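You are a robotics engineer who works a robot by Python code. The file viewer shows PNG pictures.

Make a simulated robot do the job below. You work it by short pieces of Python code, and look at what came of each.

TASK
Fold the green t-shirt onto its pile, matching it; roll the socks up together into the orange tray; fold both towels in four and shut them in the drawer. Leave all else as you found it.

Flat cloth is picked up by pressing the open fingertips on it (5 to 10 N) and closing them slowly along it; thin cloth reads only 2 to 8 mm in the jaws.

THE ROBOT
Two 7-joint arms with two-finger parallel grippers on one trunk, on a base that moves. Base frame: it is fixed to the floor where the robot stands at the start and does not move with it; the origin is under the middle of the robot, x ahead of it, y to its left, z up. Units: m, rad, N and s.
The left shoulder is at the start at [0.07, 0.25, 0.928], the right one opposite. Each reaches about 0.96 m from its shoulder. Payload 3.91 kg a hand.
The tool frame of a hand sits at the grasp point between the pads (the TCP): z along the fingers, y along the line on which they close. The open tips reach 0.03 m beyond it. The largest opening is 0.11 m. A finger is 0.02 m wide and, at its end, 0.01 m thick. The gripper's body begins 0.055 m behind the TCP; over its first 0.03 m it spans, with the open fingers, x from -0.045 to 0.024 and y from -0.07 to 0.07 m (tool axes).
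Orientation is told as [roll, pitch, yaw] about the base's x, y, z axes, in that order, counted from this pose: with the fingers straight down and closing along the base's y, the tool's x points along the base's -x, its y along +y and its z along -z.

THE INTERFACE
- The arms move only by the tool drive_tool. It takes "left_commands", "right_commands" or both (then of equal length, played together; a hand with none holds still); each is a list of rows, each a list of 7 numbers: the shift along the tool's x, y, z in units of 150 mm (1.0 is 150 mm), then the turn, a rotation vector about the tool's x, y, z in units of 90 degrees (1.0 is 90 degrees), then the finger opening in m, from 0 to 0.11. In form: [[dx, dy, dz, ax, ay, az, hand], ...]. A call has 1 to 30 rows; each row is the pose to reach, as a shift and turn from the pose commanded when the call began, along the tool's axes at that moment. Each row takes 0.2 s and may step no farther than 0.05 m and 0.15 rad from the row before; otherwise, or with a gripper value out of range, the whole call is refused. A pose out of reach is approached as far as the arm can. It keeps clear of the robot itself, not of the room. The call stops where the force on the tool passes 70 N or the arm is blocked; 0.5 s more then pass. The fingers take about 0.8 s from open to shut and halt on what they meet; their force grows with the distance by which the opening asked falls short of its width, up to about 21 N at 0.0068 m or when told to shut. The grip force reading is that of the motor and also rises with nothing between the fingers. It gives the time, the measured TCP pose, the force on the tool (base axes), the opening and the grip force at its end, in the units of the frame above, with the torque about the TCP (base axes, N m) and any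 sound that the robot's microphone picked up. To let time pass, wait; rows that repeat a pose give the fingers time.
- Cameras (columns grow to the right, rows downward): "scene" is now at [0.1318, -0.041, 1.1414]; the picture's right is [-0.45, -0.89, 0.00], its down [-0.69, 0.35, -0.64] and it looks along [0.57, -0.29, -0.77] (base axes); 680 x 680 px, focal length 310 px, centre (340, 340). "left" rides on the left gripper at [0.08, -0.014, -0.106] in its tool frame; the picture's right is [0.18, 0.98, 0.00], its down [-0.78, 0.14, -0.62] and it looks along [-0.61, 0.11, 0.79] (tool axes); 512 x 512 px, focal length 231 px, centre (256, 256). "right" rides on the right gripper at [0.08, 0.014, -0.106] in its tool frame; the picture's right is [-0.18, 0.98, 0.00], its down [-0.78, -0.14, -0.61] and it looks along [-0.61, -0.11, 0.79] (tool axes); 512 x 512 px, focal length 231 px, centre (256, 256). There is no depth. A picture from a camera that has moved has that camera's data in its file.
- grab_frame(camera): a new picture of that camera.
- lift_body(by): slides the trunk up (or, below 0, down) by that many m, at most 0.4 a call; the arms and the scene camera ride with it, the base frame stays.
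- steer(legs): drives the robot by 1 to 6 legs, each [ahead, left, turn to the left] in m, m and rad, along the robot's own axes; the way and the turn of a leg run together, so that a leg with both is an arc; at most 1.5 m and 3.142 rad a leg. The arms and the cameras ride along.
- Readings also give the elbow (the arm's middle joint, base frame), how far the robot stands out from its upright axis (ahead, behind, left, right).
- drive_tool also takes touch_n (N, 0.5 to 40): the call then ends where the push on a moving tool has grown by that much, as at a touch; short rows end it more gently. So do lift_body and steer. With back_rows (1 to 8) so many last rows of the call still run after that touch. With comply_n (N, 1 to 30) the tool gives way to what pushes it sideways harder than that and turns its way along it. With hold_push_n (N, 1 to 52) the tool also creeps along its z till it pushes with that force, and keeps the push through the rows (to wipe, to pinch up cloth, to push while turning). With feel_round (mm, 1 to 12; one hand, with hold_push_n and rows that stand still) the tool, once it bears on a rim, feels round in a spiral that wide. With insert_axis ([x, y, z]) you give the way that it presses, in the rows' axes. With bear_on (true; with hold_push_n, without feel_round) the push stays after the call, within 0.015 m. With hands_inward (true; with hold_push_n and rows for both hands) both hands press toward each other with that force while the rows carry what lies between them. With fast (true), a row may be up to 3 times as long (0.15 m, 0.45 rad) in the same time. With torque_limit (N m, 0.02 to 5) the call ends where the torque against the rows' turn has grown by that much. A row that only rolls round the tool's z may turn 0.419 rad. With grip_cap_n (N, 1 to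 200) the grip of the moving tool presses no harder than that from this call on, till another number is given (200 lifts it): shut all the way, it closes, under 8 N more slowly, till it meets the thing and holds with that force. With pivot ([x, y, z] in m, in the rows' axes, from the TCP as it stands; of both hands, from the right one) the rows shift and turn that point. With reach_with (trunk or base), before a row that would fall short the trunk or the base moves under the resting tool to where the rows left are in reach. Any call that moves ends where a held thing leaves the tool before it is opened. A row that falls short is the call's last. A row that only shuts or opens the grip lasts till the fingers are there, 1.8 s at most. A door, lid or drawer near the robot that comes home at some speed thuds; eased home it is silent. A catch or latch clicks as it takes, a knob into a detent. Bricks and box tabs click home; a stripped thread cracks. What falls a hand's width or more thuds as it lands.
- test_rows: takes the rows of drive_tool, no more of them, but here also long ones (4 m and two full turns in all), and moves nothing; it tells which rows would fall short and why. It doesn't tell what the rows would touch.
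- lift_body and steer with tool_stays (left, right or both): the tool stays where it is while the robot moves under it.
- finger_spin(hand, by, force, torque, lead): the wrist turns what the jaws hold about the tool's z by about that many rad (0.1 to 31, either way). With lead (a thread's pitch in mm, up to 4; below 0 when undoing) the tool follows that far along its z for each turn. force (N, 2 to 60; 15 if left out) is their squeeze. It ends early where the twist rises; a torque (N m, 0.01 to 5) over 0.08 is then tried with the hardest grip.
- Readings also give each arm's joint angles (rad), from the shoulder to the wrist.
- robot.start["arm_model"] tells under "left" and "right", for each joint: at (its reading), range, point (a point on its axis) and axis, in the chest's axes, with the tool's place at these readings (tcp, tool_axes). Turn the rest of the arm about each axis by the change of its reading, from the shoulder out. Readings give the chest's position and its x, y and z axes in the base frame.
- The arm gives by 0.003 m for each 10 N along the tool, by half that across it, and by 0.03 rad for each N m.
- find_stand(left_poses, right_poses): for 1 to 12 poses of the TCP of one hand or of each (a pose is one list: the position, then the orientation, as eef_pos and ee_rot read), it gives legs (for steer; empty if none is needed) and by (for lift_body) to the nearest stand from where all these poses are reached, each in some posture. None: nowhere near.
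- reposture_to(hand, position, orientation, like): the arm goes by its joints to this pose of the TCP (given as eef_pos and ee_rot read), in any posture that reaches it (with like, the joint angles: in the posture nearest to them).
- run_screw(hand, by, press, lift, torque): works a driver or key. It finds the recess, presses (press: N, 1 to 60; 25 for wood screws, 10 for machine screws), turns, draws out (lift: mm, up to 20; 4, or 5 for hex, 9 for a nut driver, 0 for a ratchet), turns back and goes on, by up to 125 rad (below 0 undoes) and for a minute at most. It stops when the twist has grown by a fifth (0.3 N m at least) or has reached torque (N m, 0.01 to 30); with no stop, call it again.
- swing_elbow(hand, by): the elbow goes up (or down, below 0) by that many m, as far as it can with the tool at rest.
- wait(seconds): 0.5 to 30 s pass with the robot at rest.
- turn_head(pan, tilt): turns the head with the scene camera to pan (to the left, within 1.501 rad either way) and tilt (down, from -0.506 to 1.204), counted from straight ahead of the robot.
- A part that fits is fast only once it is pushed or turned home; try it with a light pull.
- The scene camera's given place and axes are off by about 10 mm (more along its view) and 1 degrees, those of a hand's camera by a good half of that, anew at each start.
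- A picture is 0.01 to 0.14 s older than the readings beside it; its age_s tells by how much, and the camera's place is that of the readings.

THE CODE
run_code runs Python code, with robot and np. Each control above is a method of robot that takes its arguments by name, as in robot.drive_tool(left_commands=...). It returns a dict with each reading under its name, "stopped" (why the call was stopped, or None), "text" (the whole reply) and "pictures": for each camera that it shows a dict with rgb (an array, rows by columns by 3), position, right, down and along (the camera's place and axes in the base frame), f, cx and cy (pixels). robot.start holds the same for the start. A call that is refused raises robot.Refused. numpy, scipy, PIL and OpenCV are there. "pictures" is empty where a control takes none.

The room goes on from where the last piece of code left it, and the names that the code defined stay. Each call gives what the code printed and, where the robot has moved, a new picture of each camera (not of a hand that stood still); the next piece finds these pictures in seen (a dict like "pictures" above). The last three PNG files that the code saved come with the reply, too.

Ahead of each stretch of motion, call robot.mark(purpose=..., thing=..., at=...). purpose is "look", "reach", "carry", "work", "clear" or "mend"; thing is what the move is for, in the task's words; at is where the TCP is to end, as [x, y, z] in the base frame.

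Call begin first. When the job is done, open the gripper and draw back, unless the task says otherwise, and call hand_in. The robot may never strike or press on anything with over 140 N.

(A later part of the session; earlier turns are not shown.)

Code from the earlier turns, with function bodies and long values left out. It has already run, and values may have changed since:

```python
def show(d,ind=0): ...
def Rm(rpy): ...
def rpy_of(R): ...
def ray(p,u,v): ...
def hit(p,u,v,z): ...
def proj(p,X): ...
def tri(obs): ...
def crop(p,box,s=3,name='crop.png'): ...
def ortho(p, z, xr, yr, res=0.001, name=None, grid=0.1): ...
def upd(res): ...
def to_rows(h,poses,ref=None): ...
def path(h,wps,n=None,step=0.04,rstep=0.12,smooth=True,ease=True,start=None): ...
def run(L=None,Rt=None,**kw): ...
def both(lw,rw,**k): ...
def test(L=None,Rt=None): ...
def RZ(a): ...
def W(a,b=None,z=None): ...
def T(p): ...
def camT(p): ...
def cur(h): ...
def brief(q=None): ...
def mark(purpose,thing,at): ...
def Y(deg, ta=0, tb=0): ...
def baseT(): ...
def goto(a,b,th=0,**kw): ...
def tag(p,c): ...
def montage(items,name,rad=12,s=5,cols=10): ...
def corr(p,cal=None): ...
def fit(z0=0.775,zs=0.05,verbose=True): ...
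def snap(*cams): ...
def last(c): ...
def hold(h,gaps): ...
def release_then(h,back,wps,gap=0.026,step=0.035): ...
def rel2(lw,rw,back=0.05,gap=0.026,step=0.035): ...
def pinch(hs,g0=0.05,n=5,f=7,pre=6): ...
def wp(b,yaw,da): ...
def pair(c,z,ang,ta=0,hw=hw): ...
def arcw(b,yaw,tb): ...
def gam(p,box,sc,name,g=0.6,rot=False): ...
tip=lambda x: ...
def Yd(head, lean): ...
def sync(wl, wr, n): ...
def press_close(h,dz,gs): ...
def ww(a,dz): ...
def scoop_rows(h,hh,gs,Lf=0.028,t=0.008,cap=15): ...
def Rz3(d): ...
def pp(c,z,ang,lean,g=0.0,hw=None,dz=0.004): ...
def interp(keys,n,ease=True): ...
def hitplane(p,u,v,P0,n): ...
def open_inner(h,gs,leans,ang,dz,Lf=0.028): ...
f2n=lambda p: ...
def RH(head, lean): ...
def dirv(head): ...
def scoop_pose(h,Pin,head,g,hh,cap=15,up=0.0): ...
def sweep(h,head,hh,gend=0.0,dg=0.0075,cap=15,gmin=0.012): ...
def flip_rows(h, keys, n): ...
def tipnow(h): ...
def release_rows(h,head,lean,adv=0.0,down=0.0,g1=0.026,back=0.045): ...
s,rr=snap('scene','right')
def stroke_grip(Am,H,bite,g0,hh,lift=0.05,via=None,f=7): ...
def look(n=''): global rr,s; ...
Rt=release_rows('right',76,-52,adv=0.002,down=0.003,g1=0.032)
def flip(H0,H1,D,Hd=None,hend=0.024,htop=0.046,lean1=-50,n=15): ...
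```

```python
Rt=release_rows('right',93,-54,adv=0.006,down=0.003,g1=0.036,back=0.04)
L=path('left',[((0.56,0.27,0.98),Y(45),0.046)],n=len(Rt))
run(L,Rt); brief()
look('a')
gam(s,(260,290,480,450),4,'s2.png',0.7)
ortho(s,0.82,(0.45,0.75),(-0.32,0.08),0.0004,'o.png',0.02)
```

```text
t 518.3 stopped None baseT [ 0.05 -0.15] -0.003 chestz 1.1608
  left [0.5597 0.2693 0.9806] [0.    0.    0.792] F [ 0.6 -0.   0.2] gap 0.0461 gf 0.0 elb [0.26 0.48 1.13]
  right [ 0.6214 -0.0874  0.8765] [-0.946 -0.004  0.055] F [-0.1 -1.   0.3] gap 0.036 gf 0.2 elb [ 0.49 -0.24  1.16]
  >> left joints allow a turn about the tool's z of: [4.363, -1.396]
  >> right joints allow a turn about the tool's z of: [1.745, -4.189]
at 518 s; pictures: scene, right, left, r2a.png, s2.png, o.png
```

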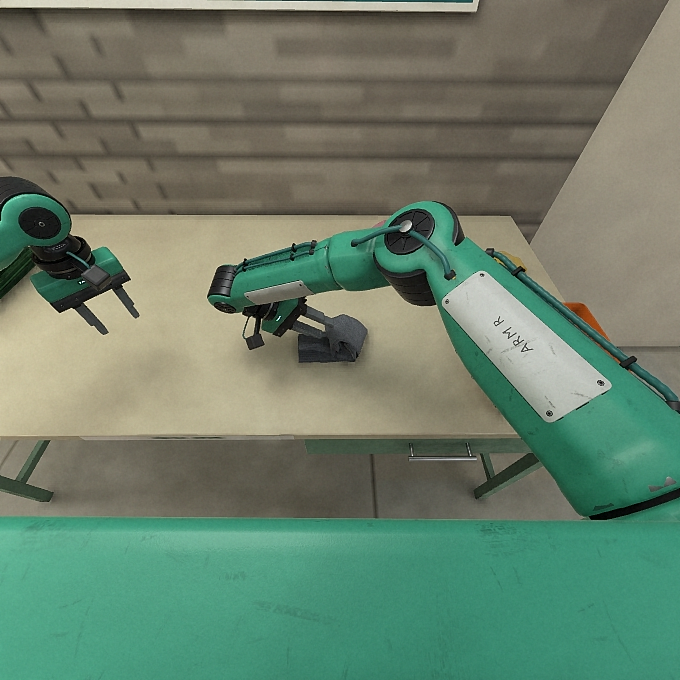

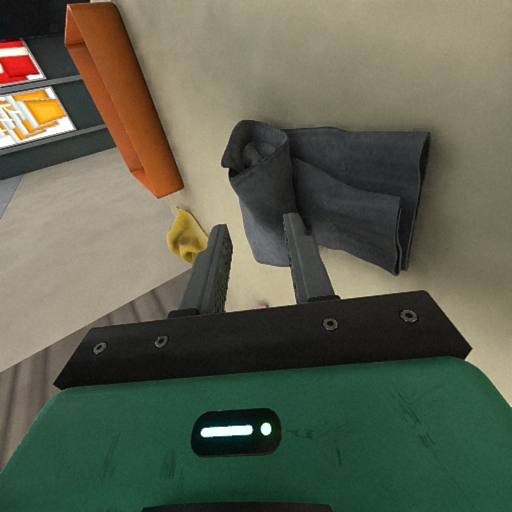

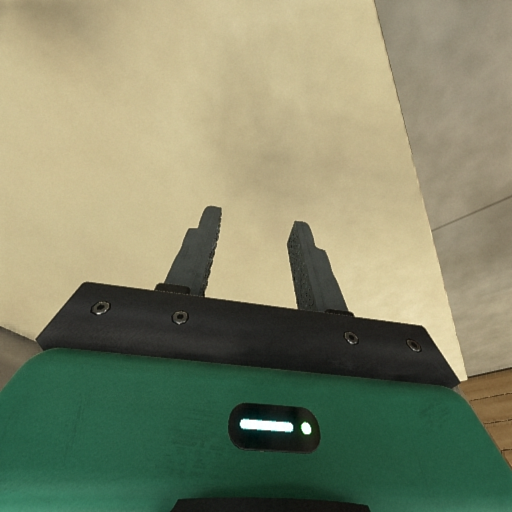

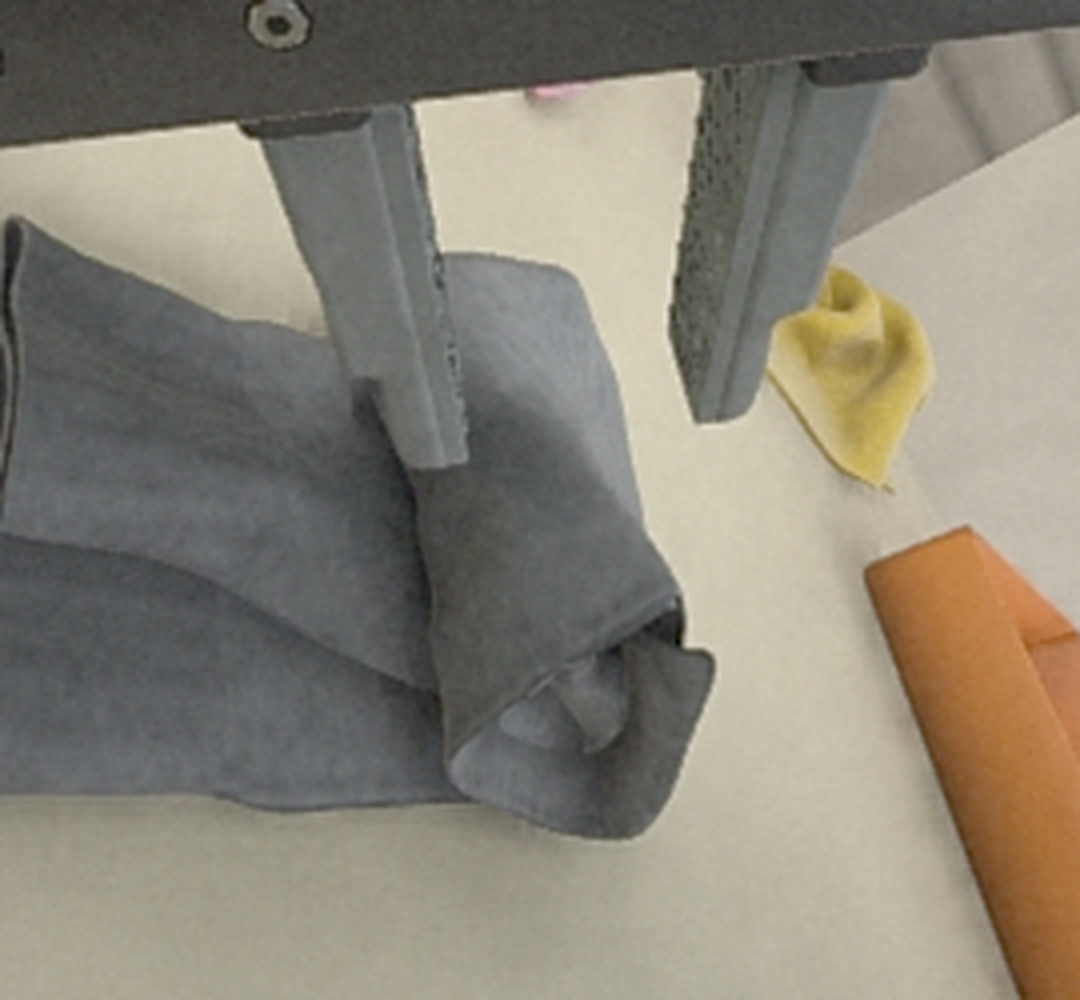

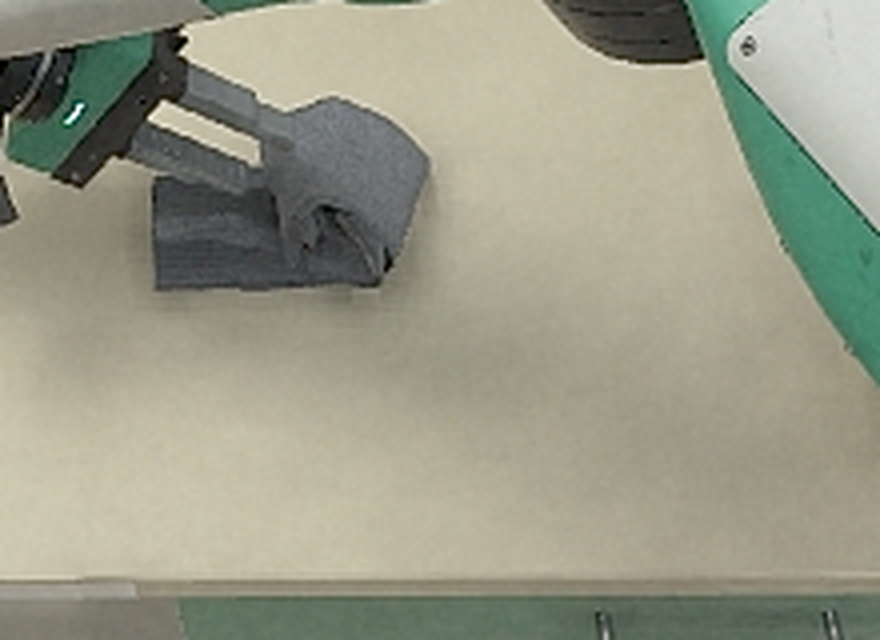

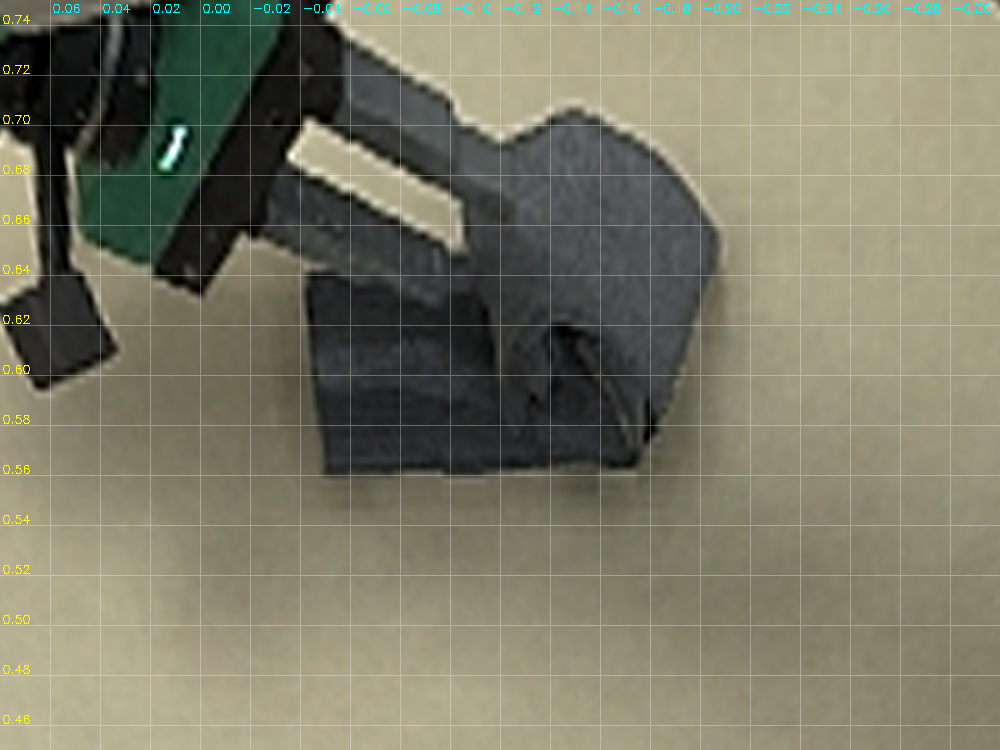

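```python
print(tri([(s,471,304),(rr,156,197)]))
print(hit(rr,183,187,0.80),hit(rr,117,8,0.80))
for z in (0.85,0.86):
    print(z,[np.round(hit(s,u,v,z),3) for u,v in [(471,303),(584,303),(648,401),(505,403)]])
print('roll rear', np.round(hit(s,367,331,0.82),3), np.round(hit(s,356,358,0.815),3))
print(tri([(s,260+325/4,290+208/4),(rr,400-680/4,330-597/4)]))
```

```text
(array([ 0.70085251, -0.45444927,  0.86420854]), [array([0., 0.]), array([-0. ,  0.1])])
[ 0.71498332 -0.48942204  0.8       ] [ 0.45136924 -0.48666153  0.8       ]
0.85 [array([ 0.718, -0.464,  0.85 ]), array([ 0.721, -0.745,  0.85 ]), array([ 0.454, -0.74 ,  0.85 ]), array([ 0.449, -0.459,  0.85 ])]
0.86 [array([ 0.709, -0.458,  0.86 ]), array([ 0.711, -0.734,  0.86 ]), array([ 0.449, -0.729,  0.86 ]), array([ 0.444, -0.453,  0.86 ])]
roll rear [ 0.652 -0.206  0.82 ] [ 0.577 -0.178  0.815]
(array([ 0.59251237, -0.14365568,  0.85654374]), [array([-0. , -0.8]), array([ 0.7, -2.3])])
at 518 s; pictures: none, as the robot has not moved
```

```python
mark('work','socks, last half turn of the roll',(0.62,-0.165,0.84))
stroke_grip((0.613,-0.192),80,0.052,0.074,0.014,lift=0.062)
look('a')
run(None,sweep('right',80,0.014,cap=22,gmin=0.018)); brief()
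look('b')
```

```text
every row is in reach
t 522.6 stopped None baseT [ 0.05 -0.15] -0.003 chestz 1.1598
  left [0.5596 0.2689 0.9809] [0.    0.    0.792] F [0.7 0.3 0.4] gap 0.0461 gf 0.1 elb [0.26 0.48 1.13]
  right [ 0.6146 -0.1804  0.8378] [ 0.181  0.    -0.177] F [-0.9  1.2  5.9] gap 0.0731 gf 1.1 elb [ 0.49 -0.55  1.14]
  >> right joints allow a turn about the tool's z of: [1.571, -4.363]
[0.05, -0.04, 0.01]
t 525.2 stopped stopped in row 7 (right hand): the held thing left the tool; the commanded pose is now the measured one baseT [ 0.05 -0.15] -0.003 chestz 1.1598
  left [0.5597 0.269  0.9808] [0.    0.    0.792] F [0.9 0.5 0.1] gap 0.0461 gf 0.0 elb [0.26 0.48 1.13]
  right [ 0.6179 -0.1589  0.8407] [ 0.384  0.002 -0.175] F [0.2 0.7 3.7] gap 0.0176 gf 5.8 elb [ 0.48 -0.57  1.12]
  >> right joints allow a turn about the tool's z of: [1.571, -4.363]
  >> stopped in row 7 (right hand): the held thing left the tool; the commanded pose is now the measured one
at 525 s; pictures: scene, right, r2a.png, r2b.png
```

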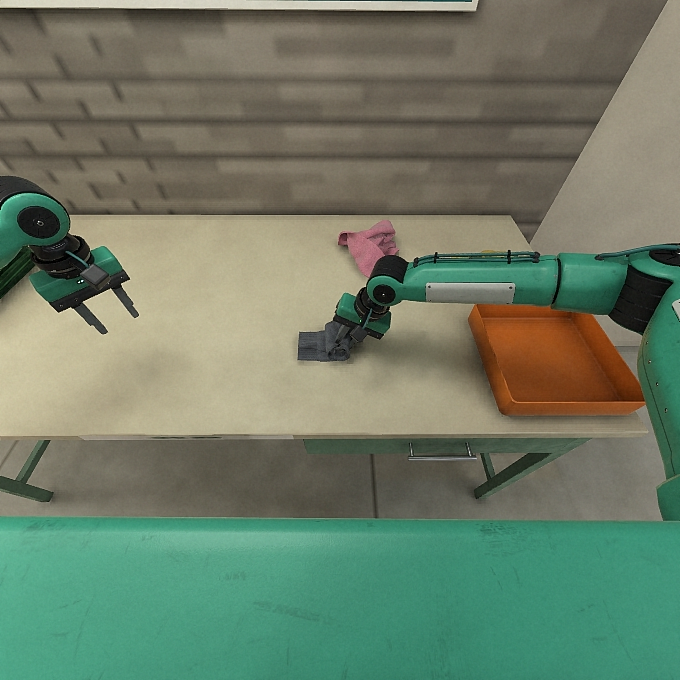

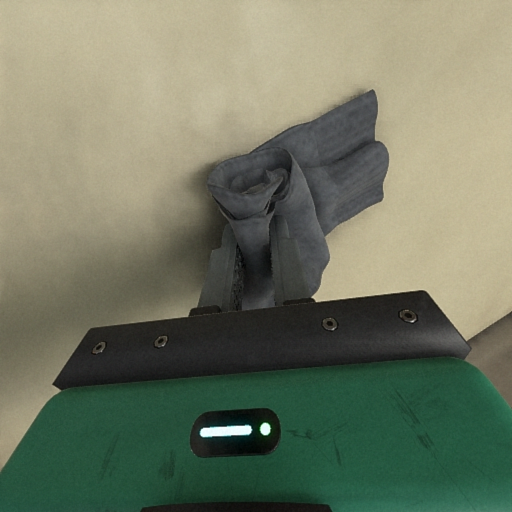

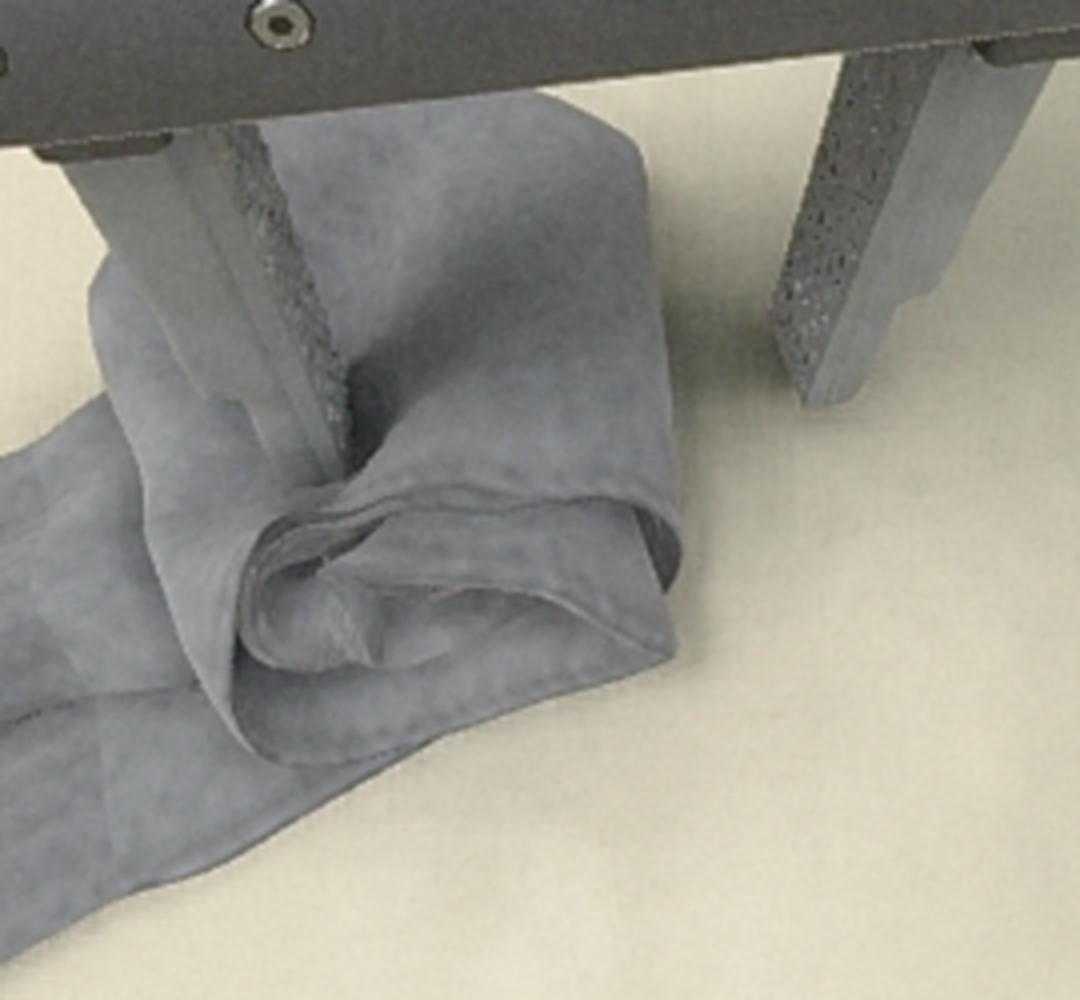

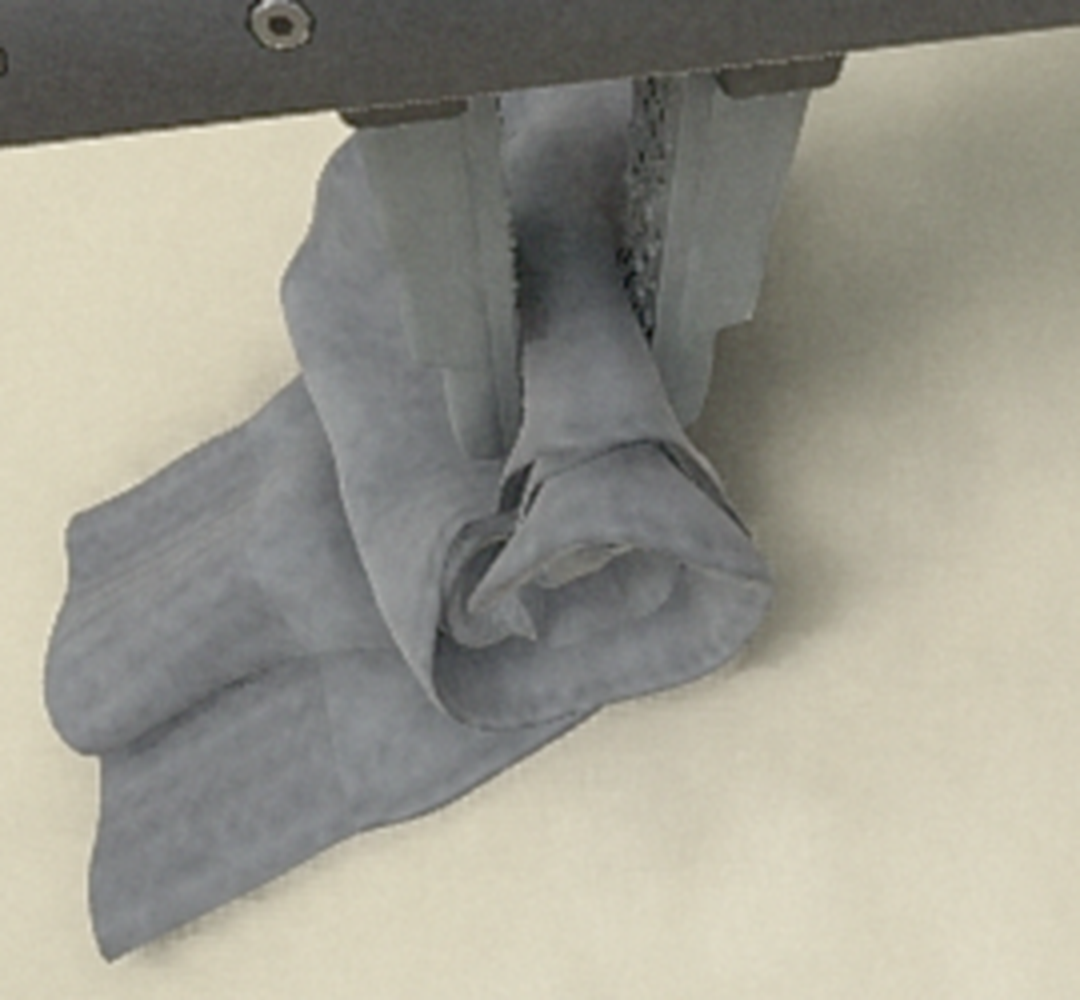

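```python
run(None,hold('right',[0.0])); brief()
flip(80,95,0.088,Hd=93,hend=0.032,htop=0.055,lean1=-54,n=15)
look('a')
Rt=release_rows('right',95,-55,adv=0.005,down=0.003,g1=0.042,back=0.04)
run(None,Rt); brief()
look('b')
gam(s,(240,280,460,440),4,'s2.png',0.7)
```

```text
t 526.5 stopped None baseT [ 0.05 -0.15] -0.003 chestz 1.1598
  left [0.5596 0.269  0.9809] [0.    0.    0.792] F [1.  0.4 0.1] gap 0.0461 gf 0.1 elb [0.26 0.48 1.13]
  right [ 0.6178 -0.1586  0.8408] [ 0.384  0.003 -0.175] F [-0.8  0.7  4.4] gap 0.014 gf 19.8 elb [ 0.48 -0.57  1.12]
  >> right joints allow a turn about the tool's z of: [1.571, -4.363]
right hand would fall short: row 15 (row 15: joint 2, 6 at its end (1 is at the shoulder); short by 0.009 m and 0.052 rad; no clear posture reaches the last pose from here; it does with the base 0.071 m ahead and 0.071 to the left; it does with the tool turned by [0.244, 0.087, 0.0] rad about the base axes; with reach_with the robot looks for a place from which the rows are in reach)
Traceback (most recent call last):
  File "code132", line 2, in <module>
    flip(80,95,0.088,Hd=93,hend=0.032,htop=0.055,lean1=-54,n=15)
    ~~~~^^^^^^^^^^^^^^^^^^^^^^^^^^^^^^^^^^^^^^^^^^^^^^^^^^^^^^^^
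  File "code128", line 8, in flip
    q=test(None,Rt); assert 'every row' in q['text']
                            ^^^^^^^^^^^^^^^^^^^^^^^^
AssertionError
at 527 s; pictures: scene, right
```

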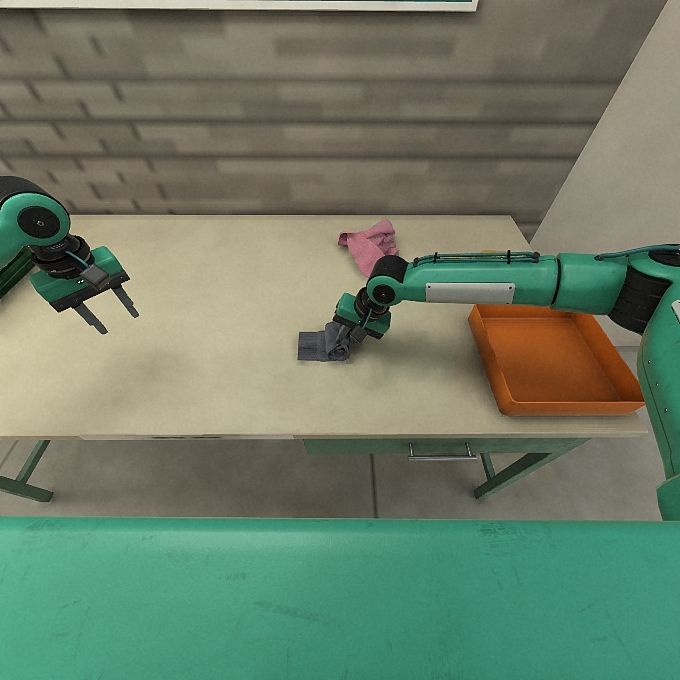

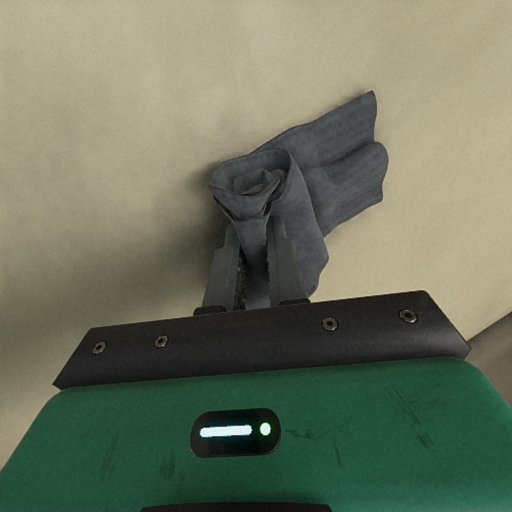

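```python
t0,h0=tipnow('right')
d95=dirv(95)[:2]
P=lambda d: tuple(t0+d*d95)
R1=flip_rows('right',[(0,*P(0),h0,80,22),(0.3,*P(-0.03),0.024,82,20),(1,*P(-0.12),0.024,86,14)],6)
t1=t0-0.12*d95
P=lambda d: tuple(t1+d*d95)
R2=flip_rows('right',[(0,*P(0),0.024,86,14),(0.3,*P(0.014),0.048,88,-6),(0.65,*P(0.05),0.055,92,-31),(1,*P(0.088),0.032,95,-54)],14)
q=test(None,R1+R2); assert 'every row' in q['text']
run(None,R1+R2); brief()
look('a')
gam(s,(240,280,460,440),4,'s2.png',0.7)
```

```text
every row is in reach
t 531.0 stopped None baseT [ 0.05 -0.15] -0.003 chestz 1.1599
  left [0.5599 0.2693 0.9806] [0.    0.    0.792] F [0.5 0.9 0.3] gap 0.0461 gf 0.1 elb [0.26 0.48 1.13]
  right [ 0.6201 -0.1576  0.8479] [-0.948 -0.002  0.09 ] F [-0.4 -1.2  0.4] gap 0.013 gf 17.8 elb [ 0.51 -0.31  1.16]
  >> right joints allow a turn about the tool's z of: [1.745, -4.189]
at 531 s; pictures: scene, right, r2a.png, s2.png
```

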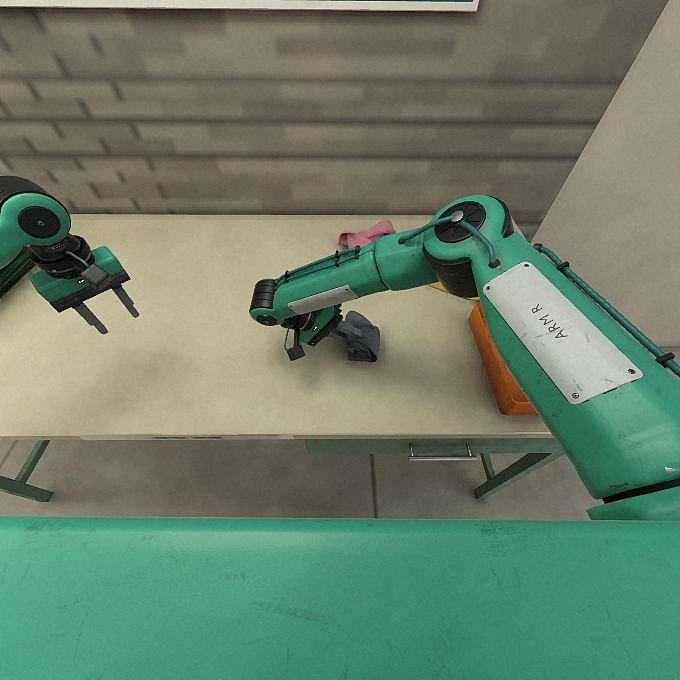

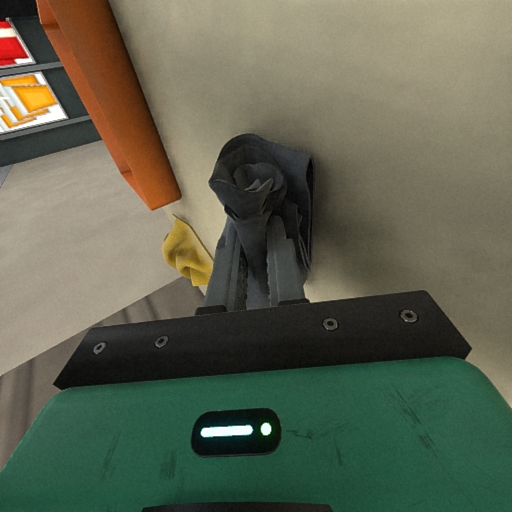

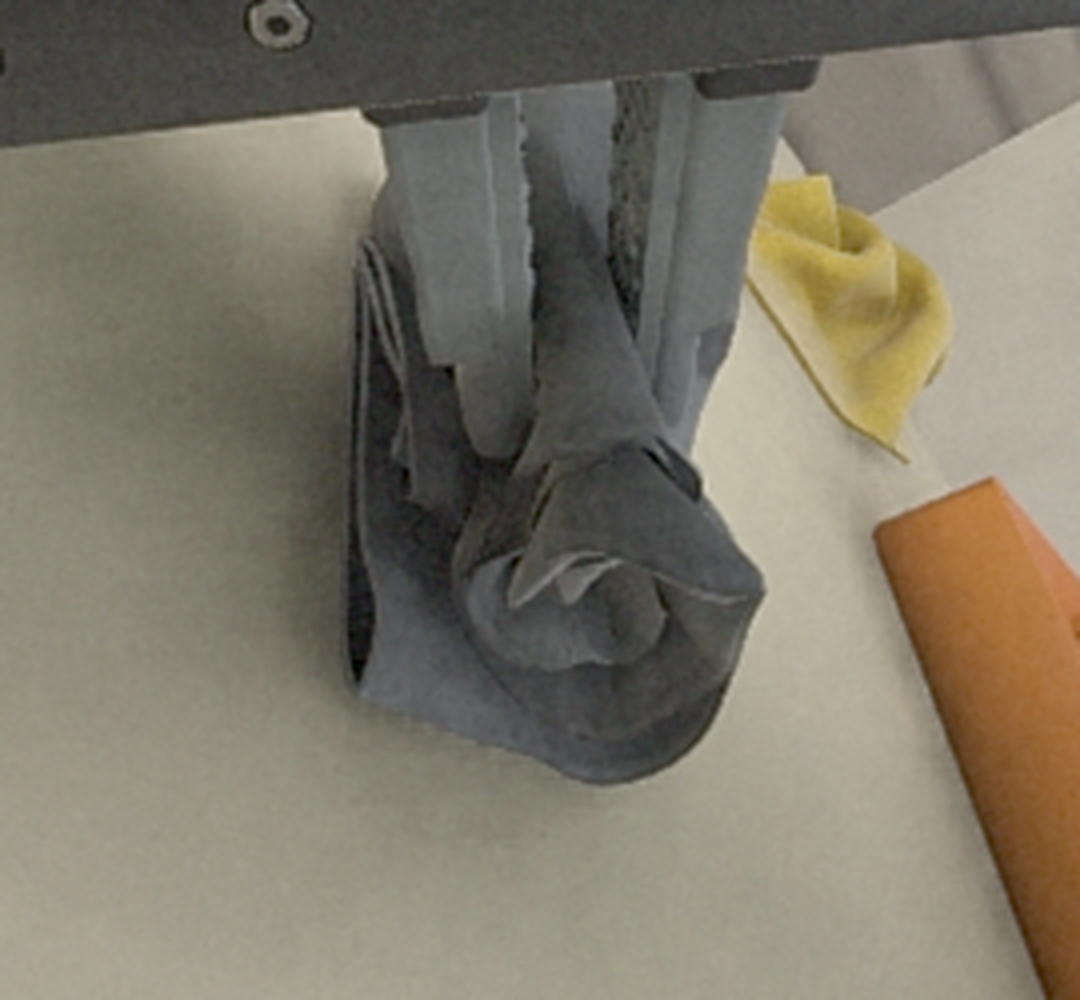

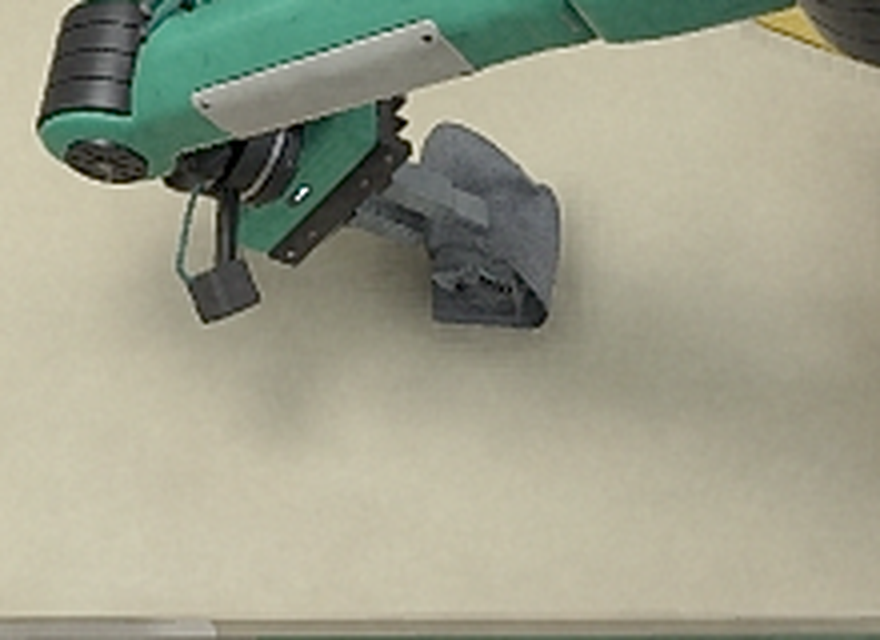

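```python
Rt=release_rows('right',95,-55,adv=0.004,down=0.003,g1=0.044,back=0.045)
run(None,Rt); brief()
look('b')
gam(s,(270,280,490,440),4,'s2.png',0.7)
ortho(s,0.82,(0.5,0.75),(-0.36,-0.06),0.0004,'o.png',0.02)
```

```text
t 532.9 stopped None baseT [ 0.05 -0.15] -0.003 chestz 1.1605
  left [0.5598 0.269  0.9807] [0.   0.   0.79] F [0.7 0.3 0.3] gap 0.0461 gf 0.0 elb [0.26 0.48 1.13]
  right [ 0.6176 -0.1256  0.8834] [-0.955  0.002  0.088] F [ 0.1 -1.2  0.3] gap 0.0443 gf 0.1 elb [ 0.5  -0.28  1.17]
  >> right joints allow a turn about the tool's z of: [1.745, -4.189]
at 533 s; pictures: scene, right, r2b.png, s2.png, o.png
```

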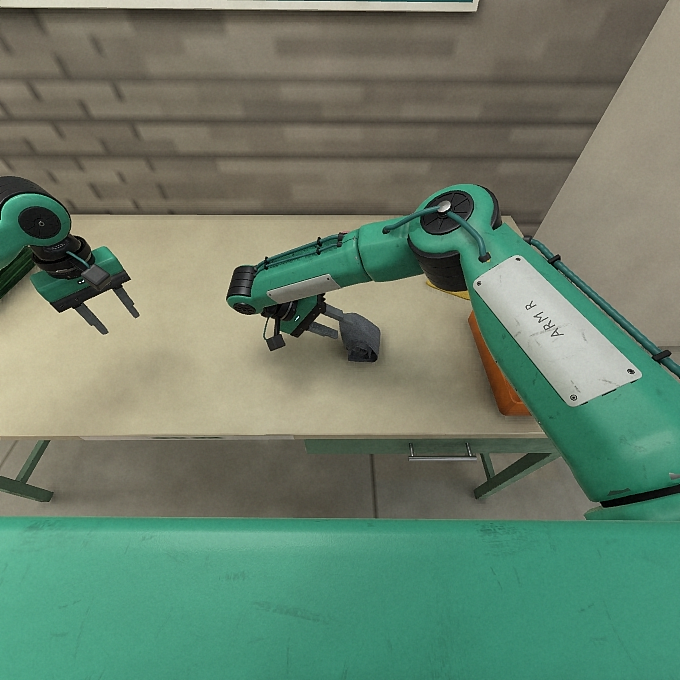

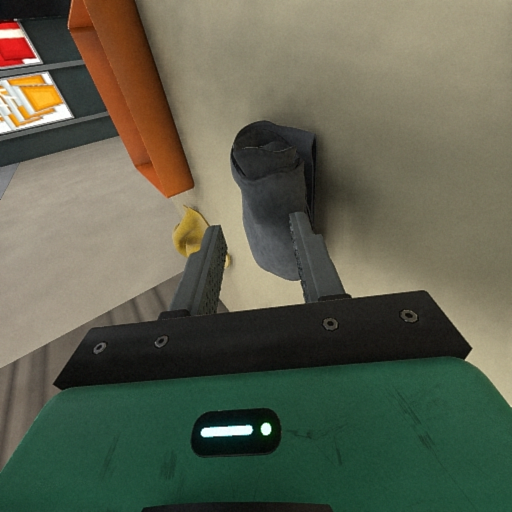

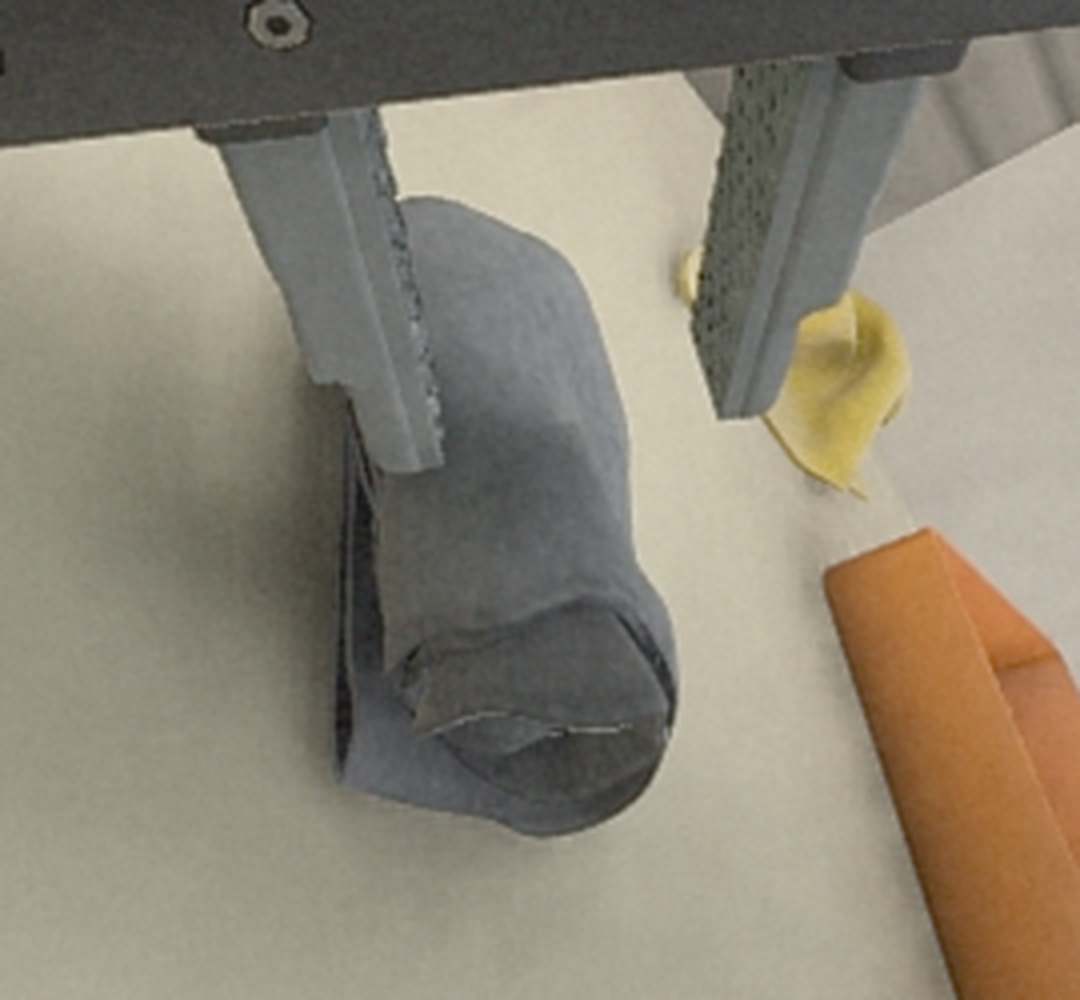

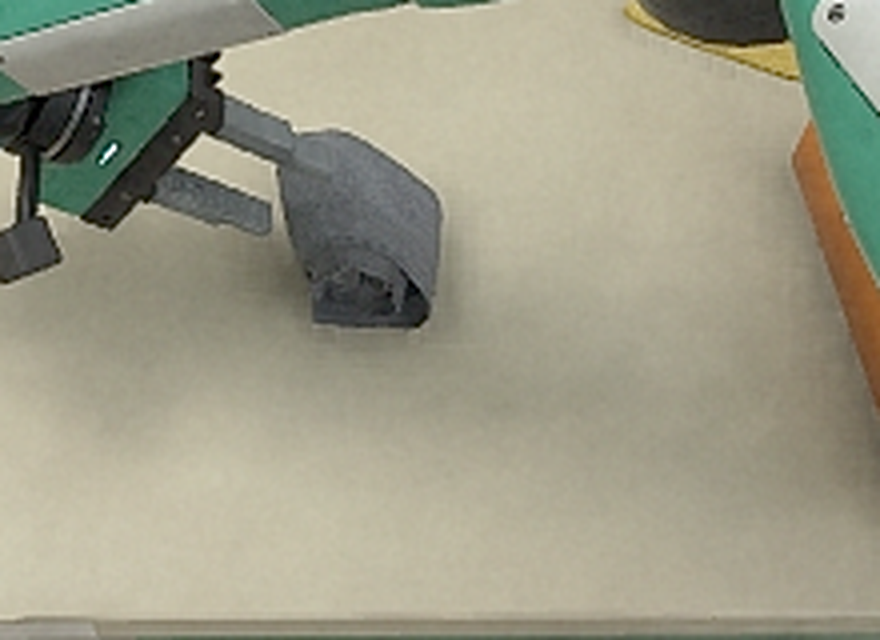

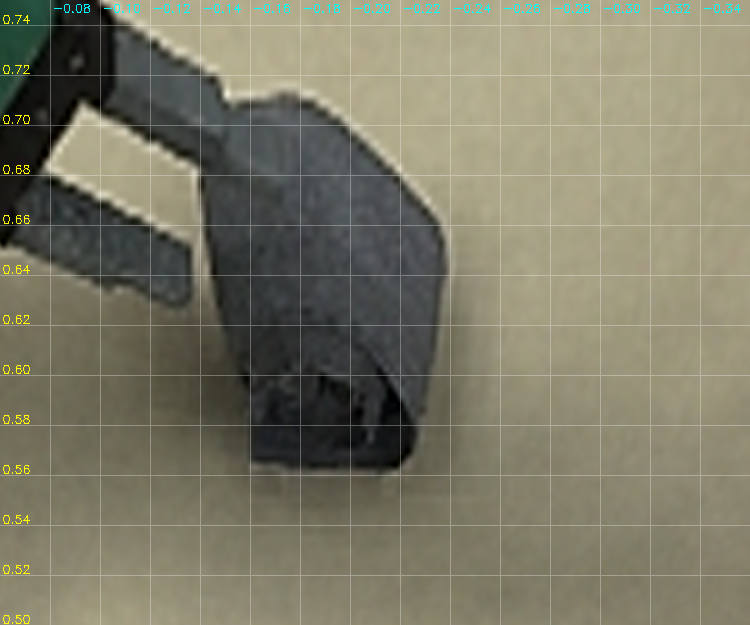

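```python
mark('reach','rolled socks',(0.618,-0.192,0.832))
Rv=RH(91,0)
Rt=path('right',[((0.618,-0.15,0.912),RH(93,-28),0.09),((0.618,-0.191,0.90),Rv,0.11),((0.618,-0.191,0.8325),Rv,0.11)],step=0.03)
q=test(None,Rt); assert 'every row' in q['text']
run(None,Rt); brief(); look('a')
run(None,hold('right',[0.095,0.08,0.065,0.05,0.04,0.032])); brief(); look('b')
```

```text
every row is in reach
t 536.0 stopped None baseT [ 0.05 -0.15] -0.003 chestz 1.1595
  left [0.5599 0.2687 0.9809] [0.   0.   0.79] F [0.7 0.3 0.1] gap 0.0461 gf 0.1 elb [0.26 0.48 1.13]
  right [ 0.6185 -0.1916  0.8324] [-0.003  0.     0.017] F [-0.1  0.5  0.2] gap 0.1102 gf 0.1 elb [ 0.5  -0.52  1.14]
  >> right joints allow a turn about the tool's z of: [1.745, -4.189]
t 538.7 stopped None baseT [ 0.05 -0.15] -0.003 chestz 1.1595
  left [0.5598 0.269  0.9807] [0.    0.    0.792] F [0.7 0.4 0. ] gap 0.0461 gf 0.1 elb [0.26 0.48 1.13]
  right [ 0.6183 -0.1916  0.8334] [-0.007  0.     0.017] F [0.1 0.7 1.2] gap 0.0306 gf 2.4 elb [ 0.5  -0.52  1.14]
  >> right joints allow a turn about the tool's z of: [1.745, -4.189]
at 539 s; pictures: scene, right, r2a.png, r2b.png
```

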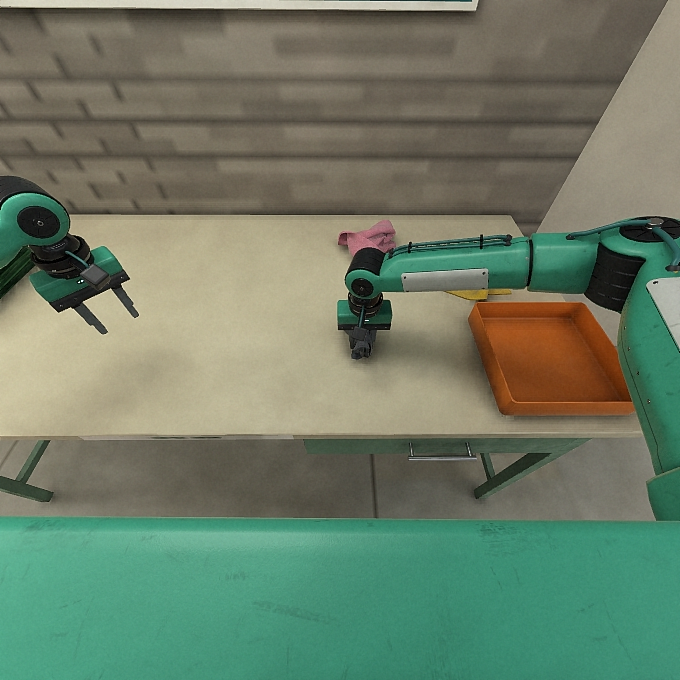

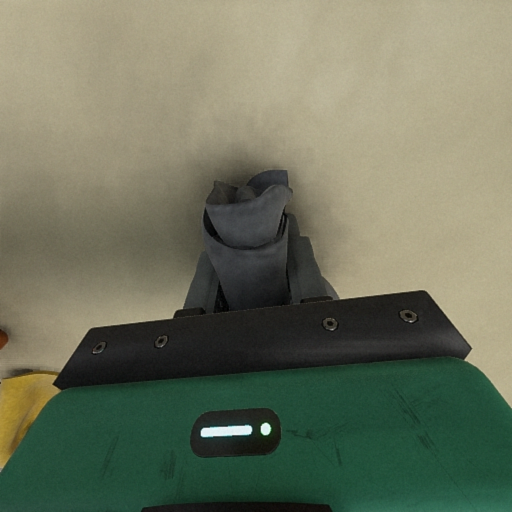

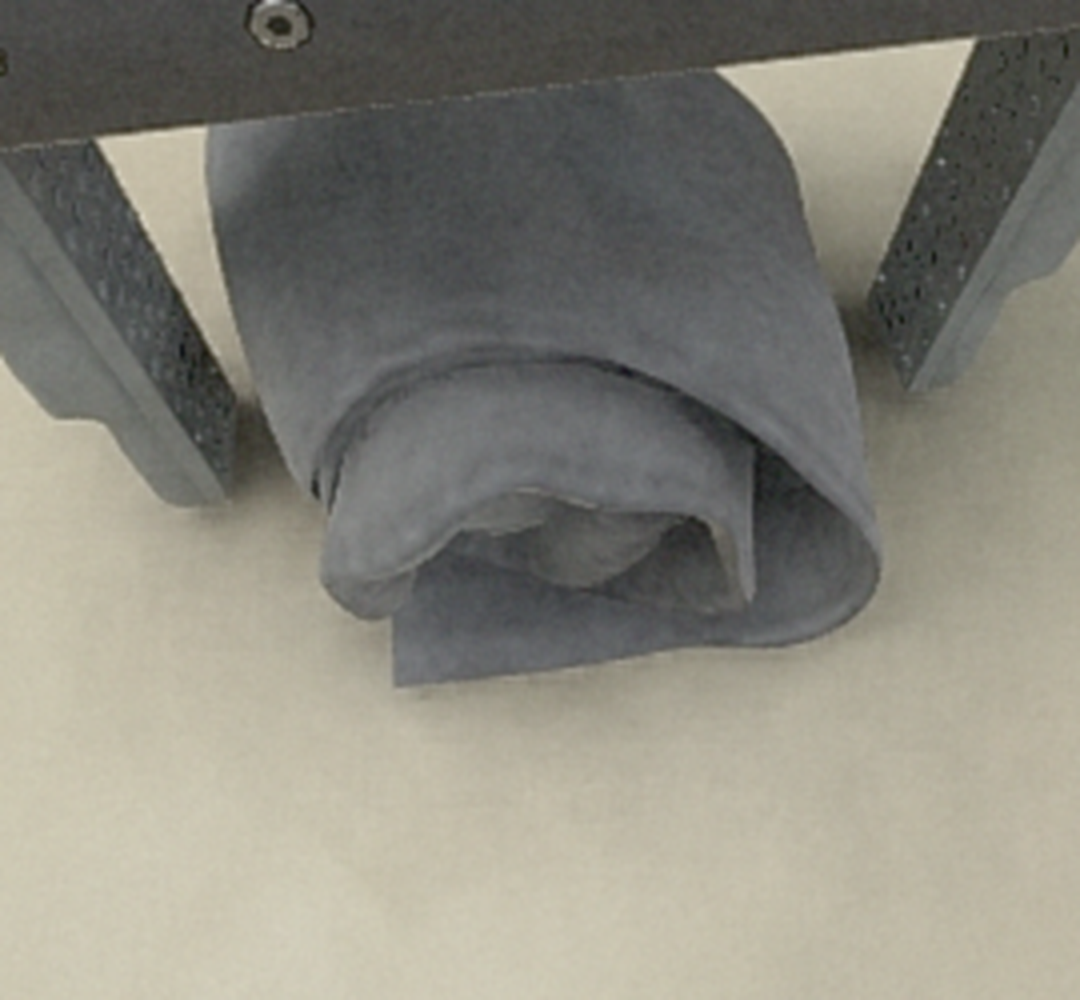

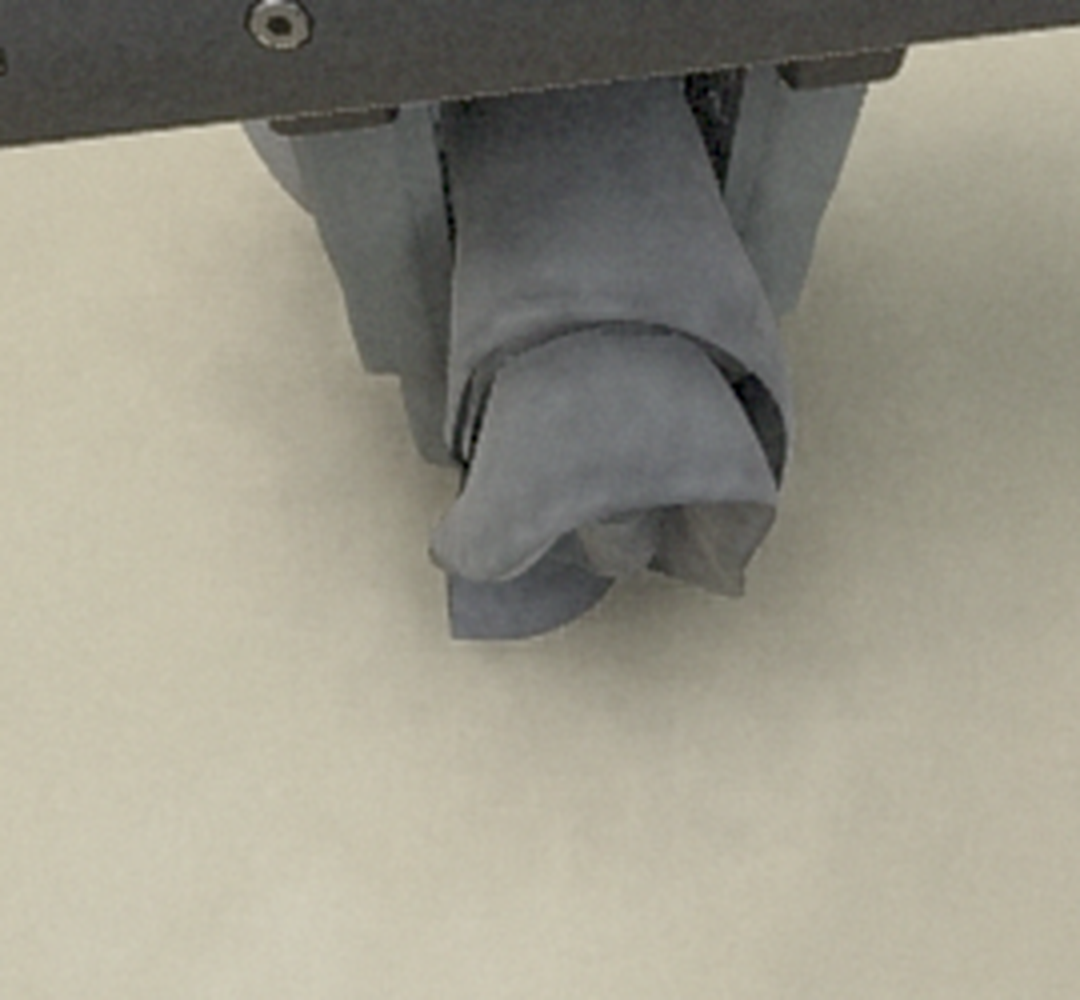

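```python
mark('carry','rolled socks into the orange tray',(0.58,-0.61,0.838))
g=0.026
Rt=hold('right',[g])+path('right',[((0.615,-0.24,0.90),Rv,g),((0.595,-0.42,0.94),Rv,g),((0.58,-0.585,0.92),Rv,g),((0.58,-0.605,0.842),Rv,g)],step=0.035)
q=test(None,Rt); assert 'every row' in q['text']
run(None,Rt); brief(); look('a')
```

```text
every row is in reach
t 544.9 stopped None baseT [ 0.05 -0.15] -0.003 chestz 1.1596
  left [0.5596 0.2679 0.9812] [0.002 0.    0.792] F [0.6 0.3 0. ] gap 0.0461 gf 0.1 elb [0.26 0.48 1.13]
  right [ 0.5781 -0.6049  0.8389] [ 0.007 -0.003  0.017] F [-0.2  0.5  1.5] gap 0.0256 gf 2.6 elb [ 0.27 -0.77  1.16]
  >> right joints allow a turn about the tool's z of: [2.443, -3.491]
at 545 s; pictures: scene, right, r2a.png
```

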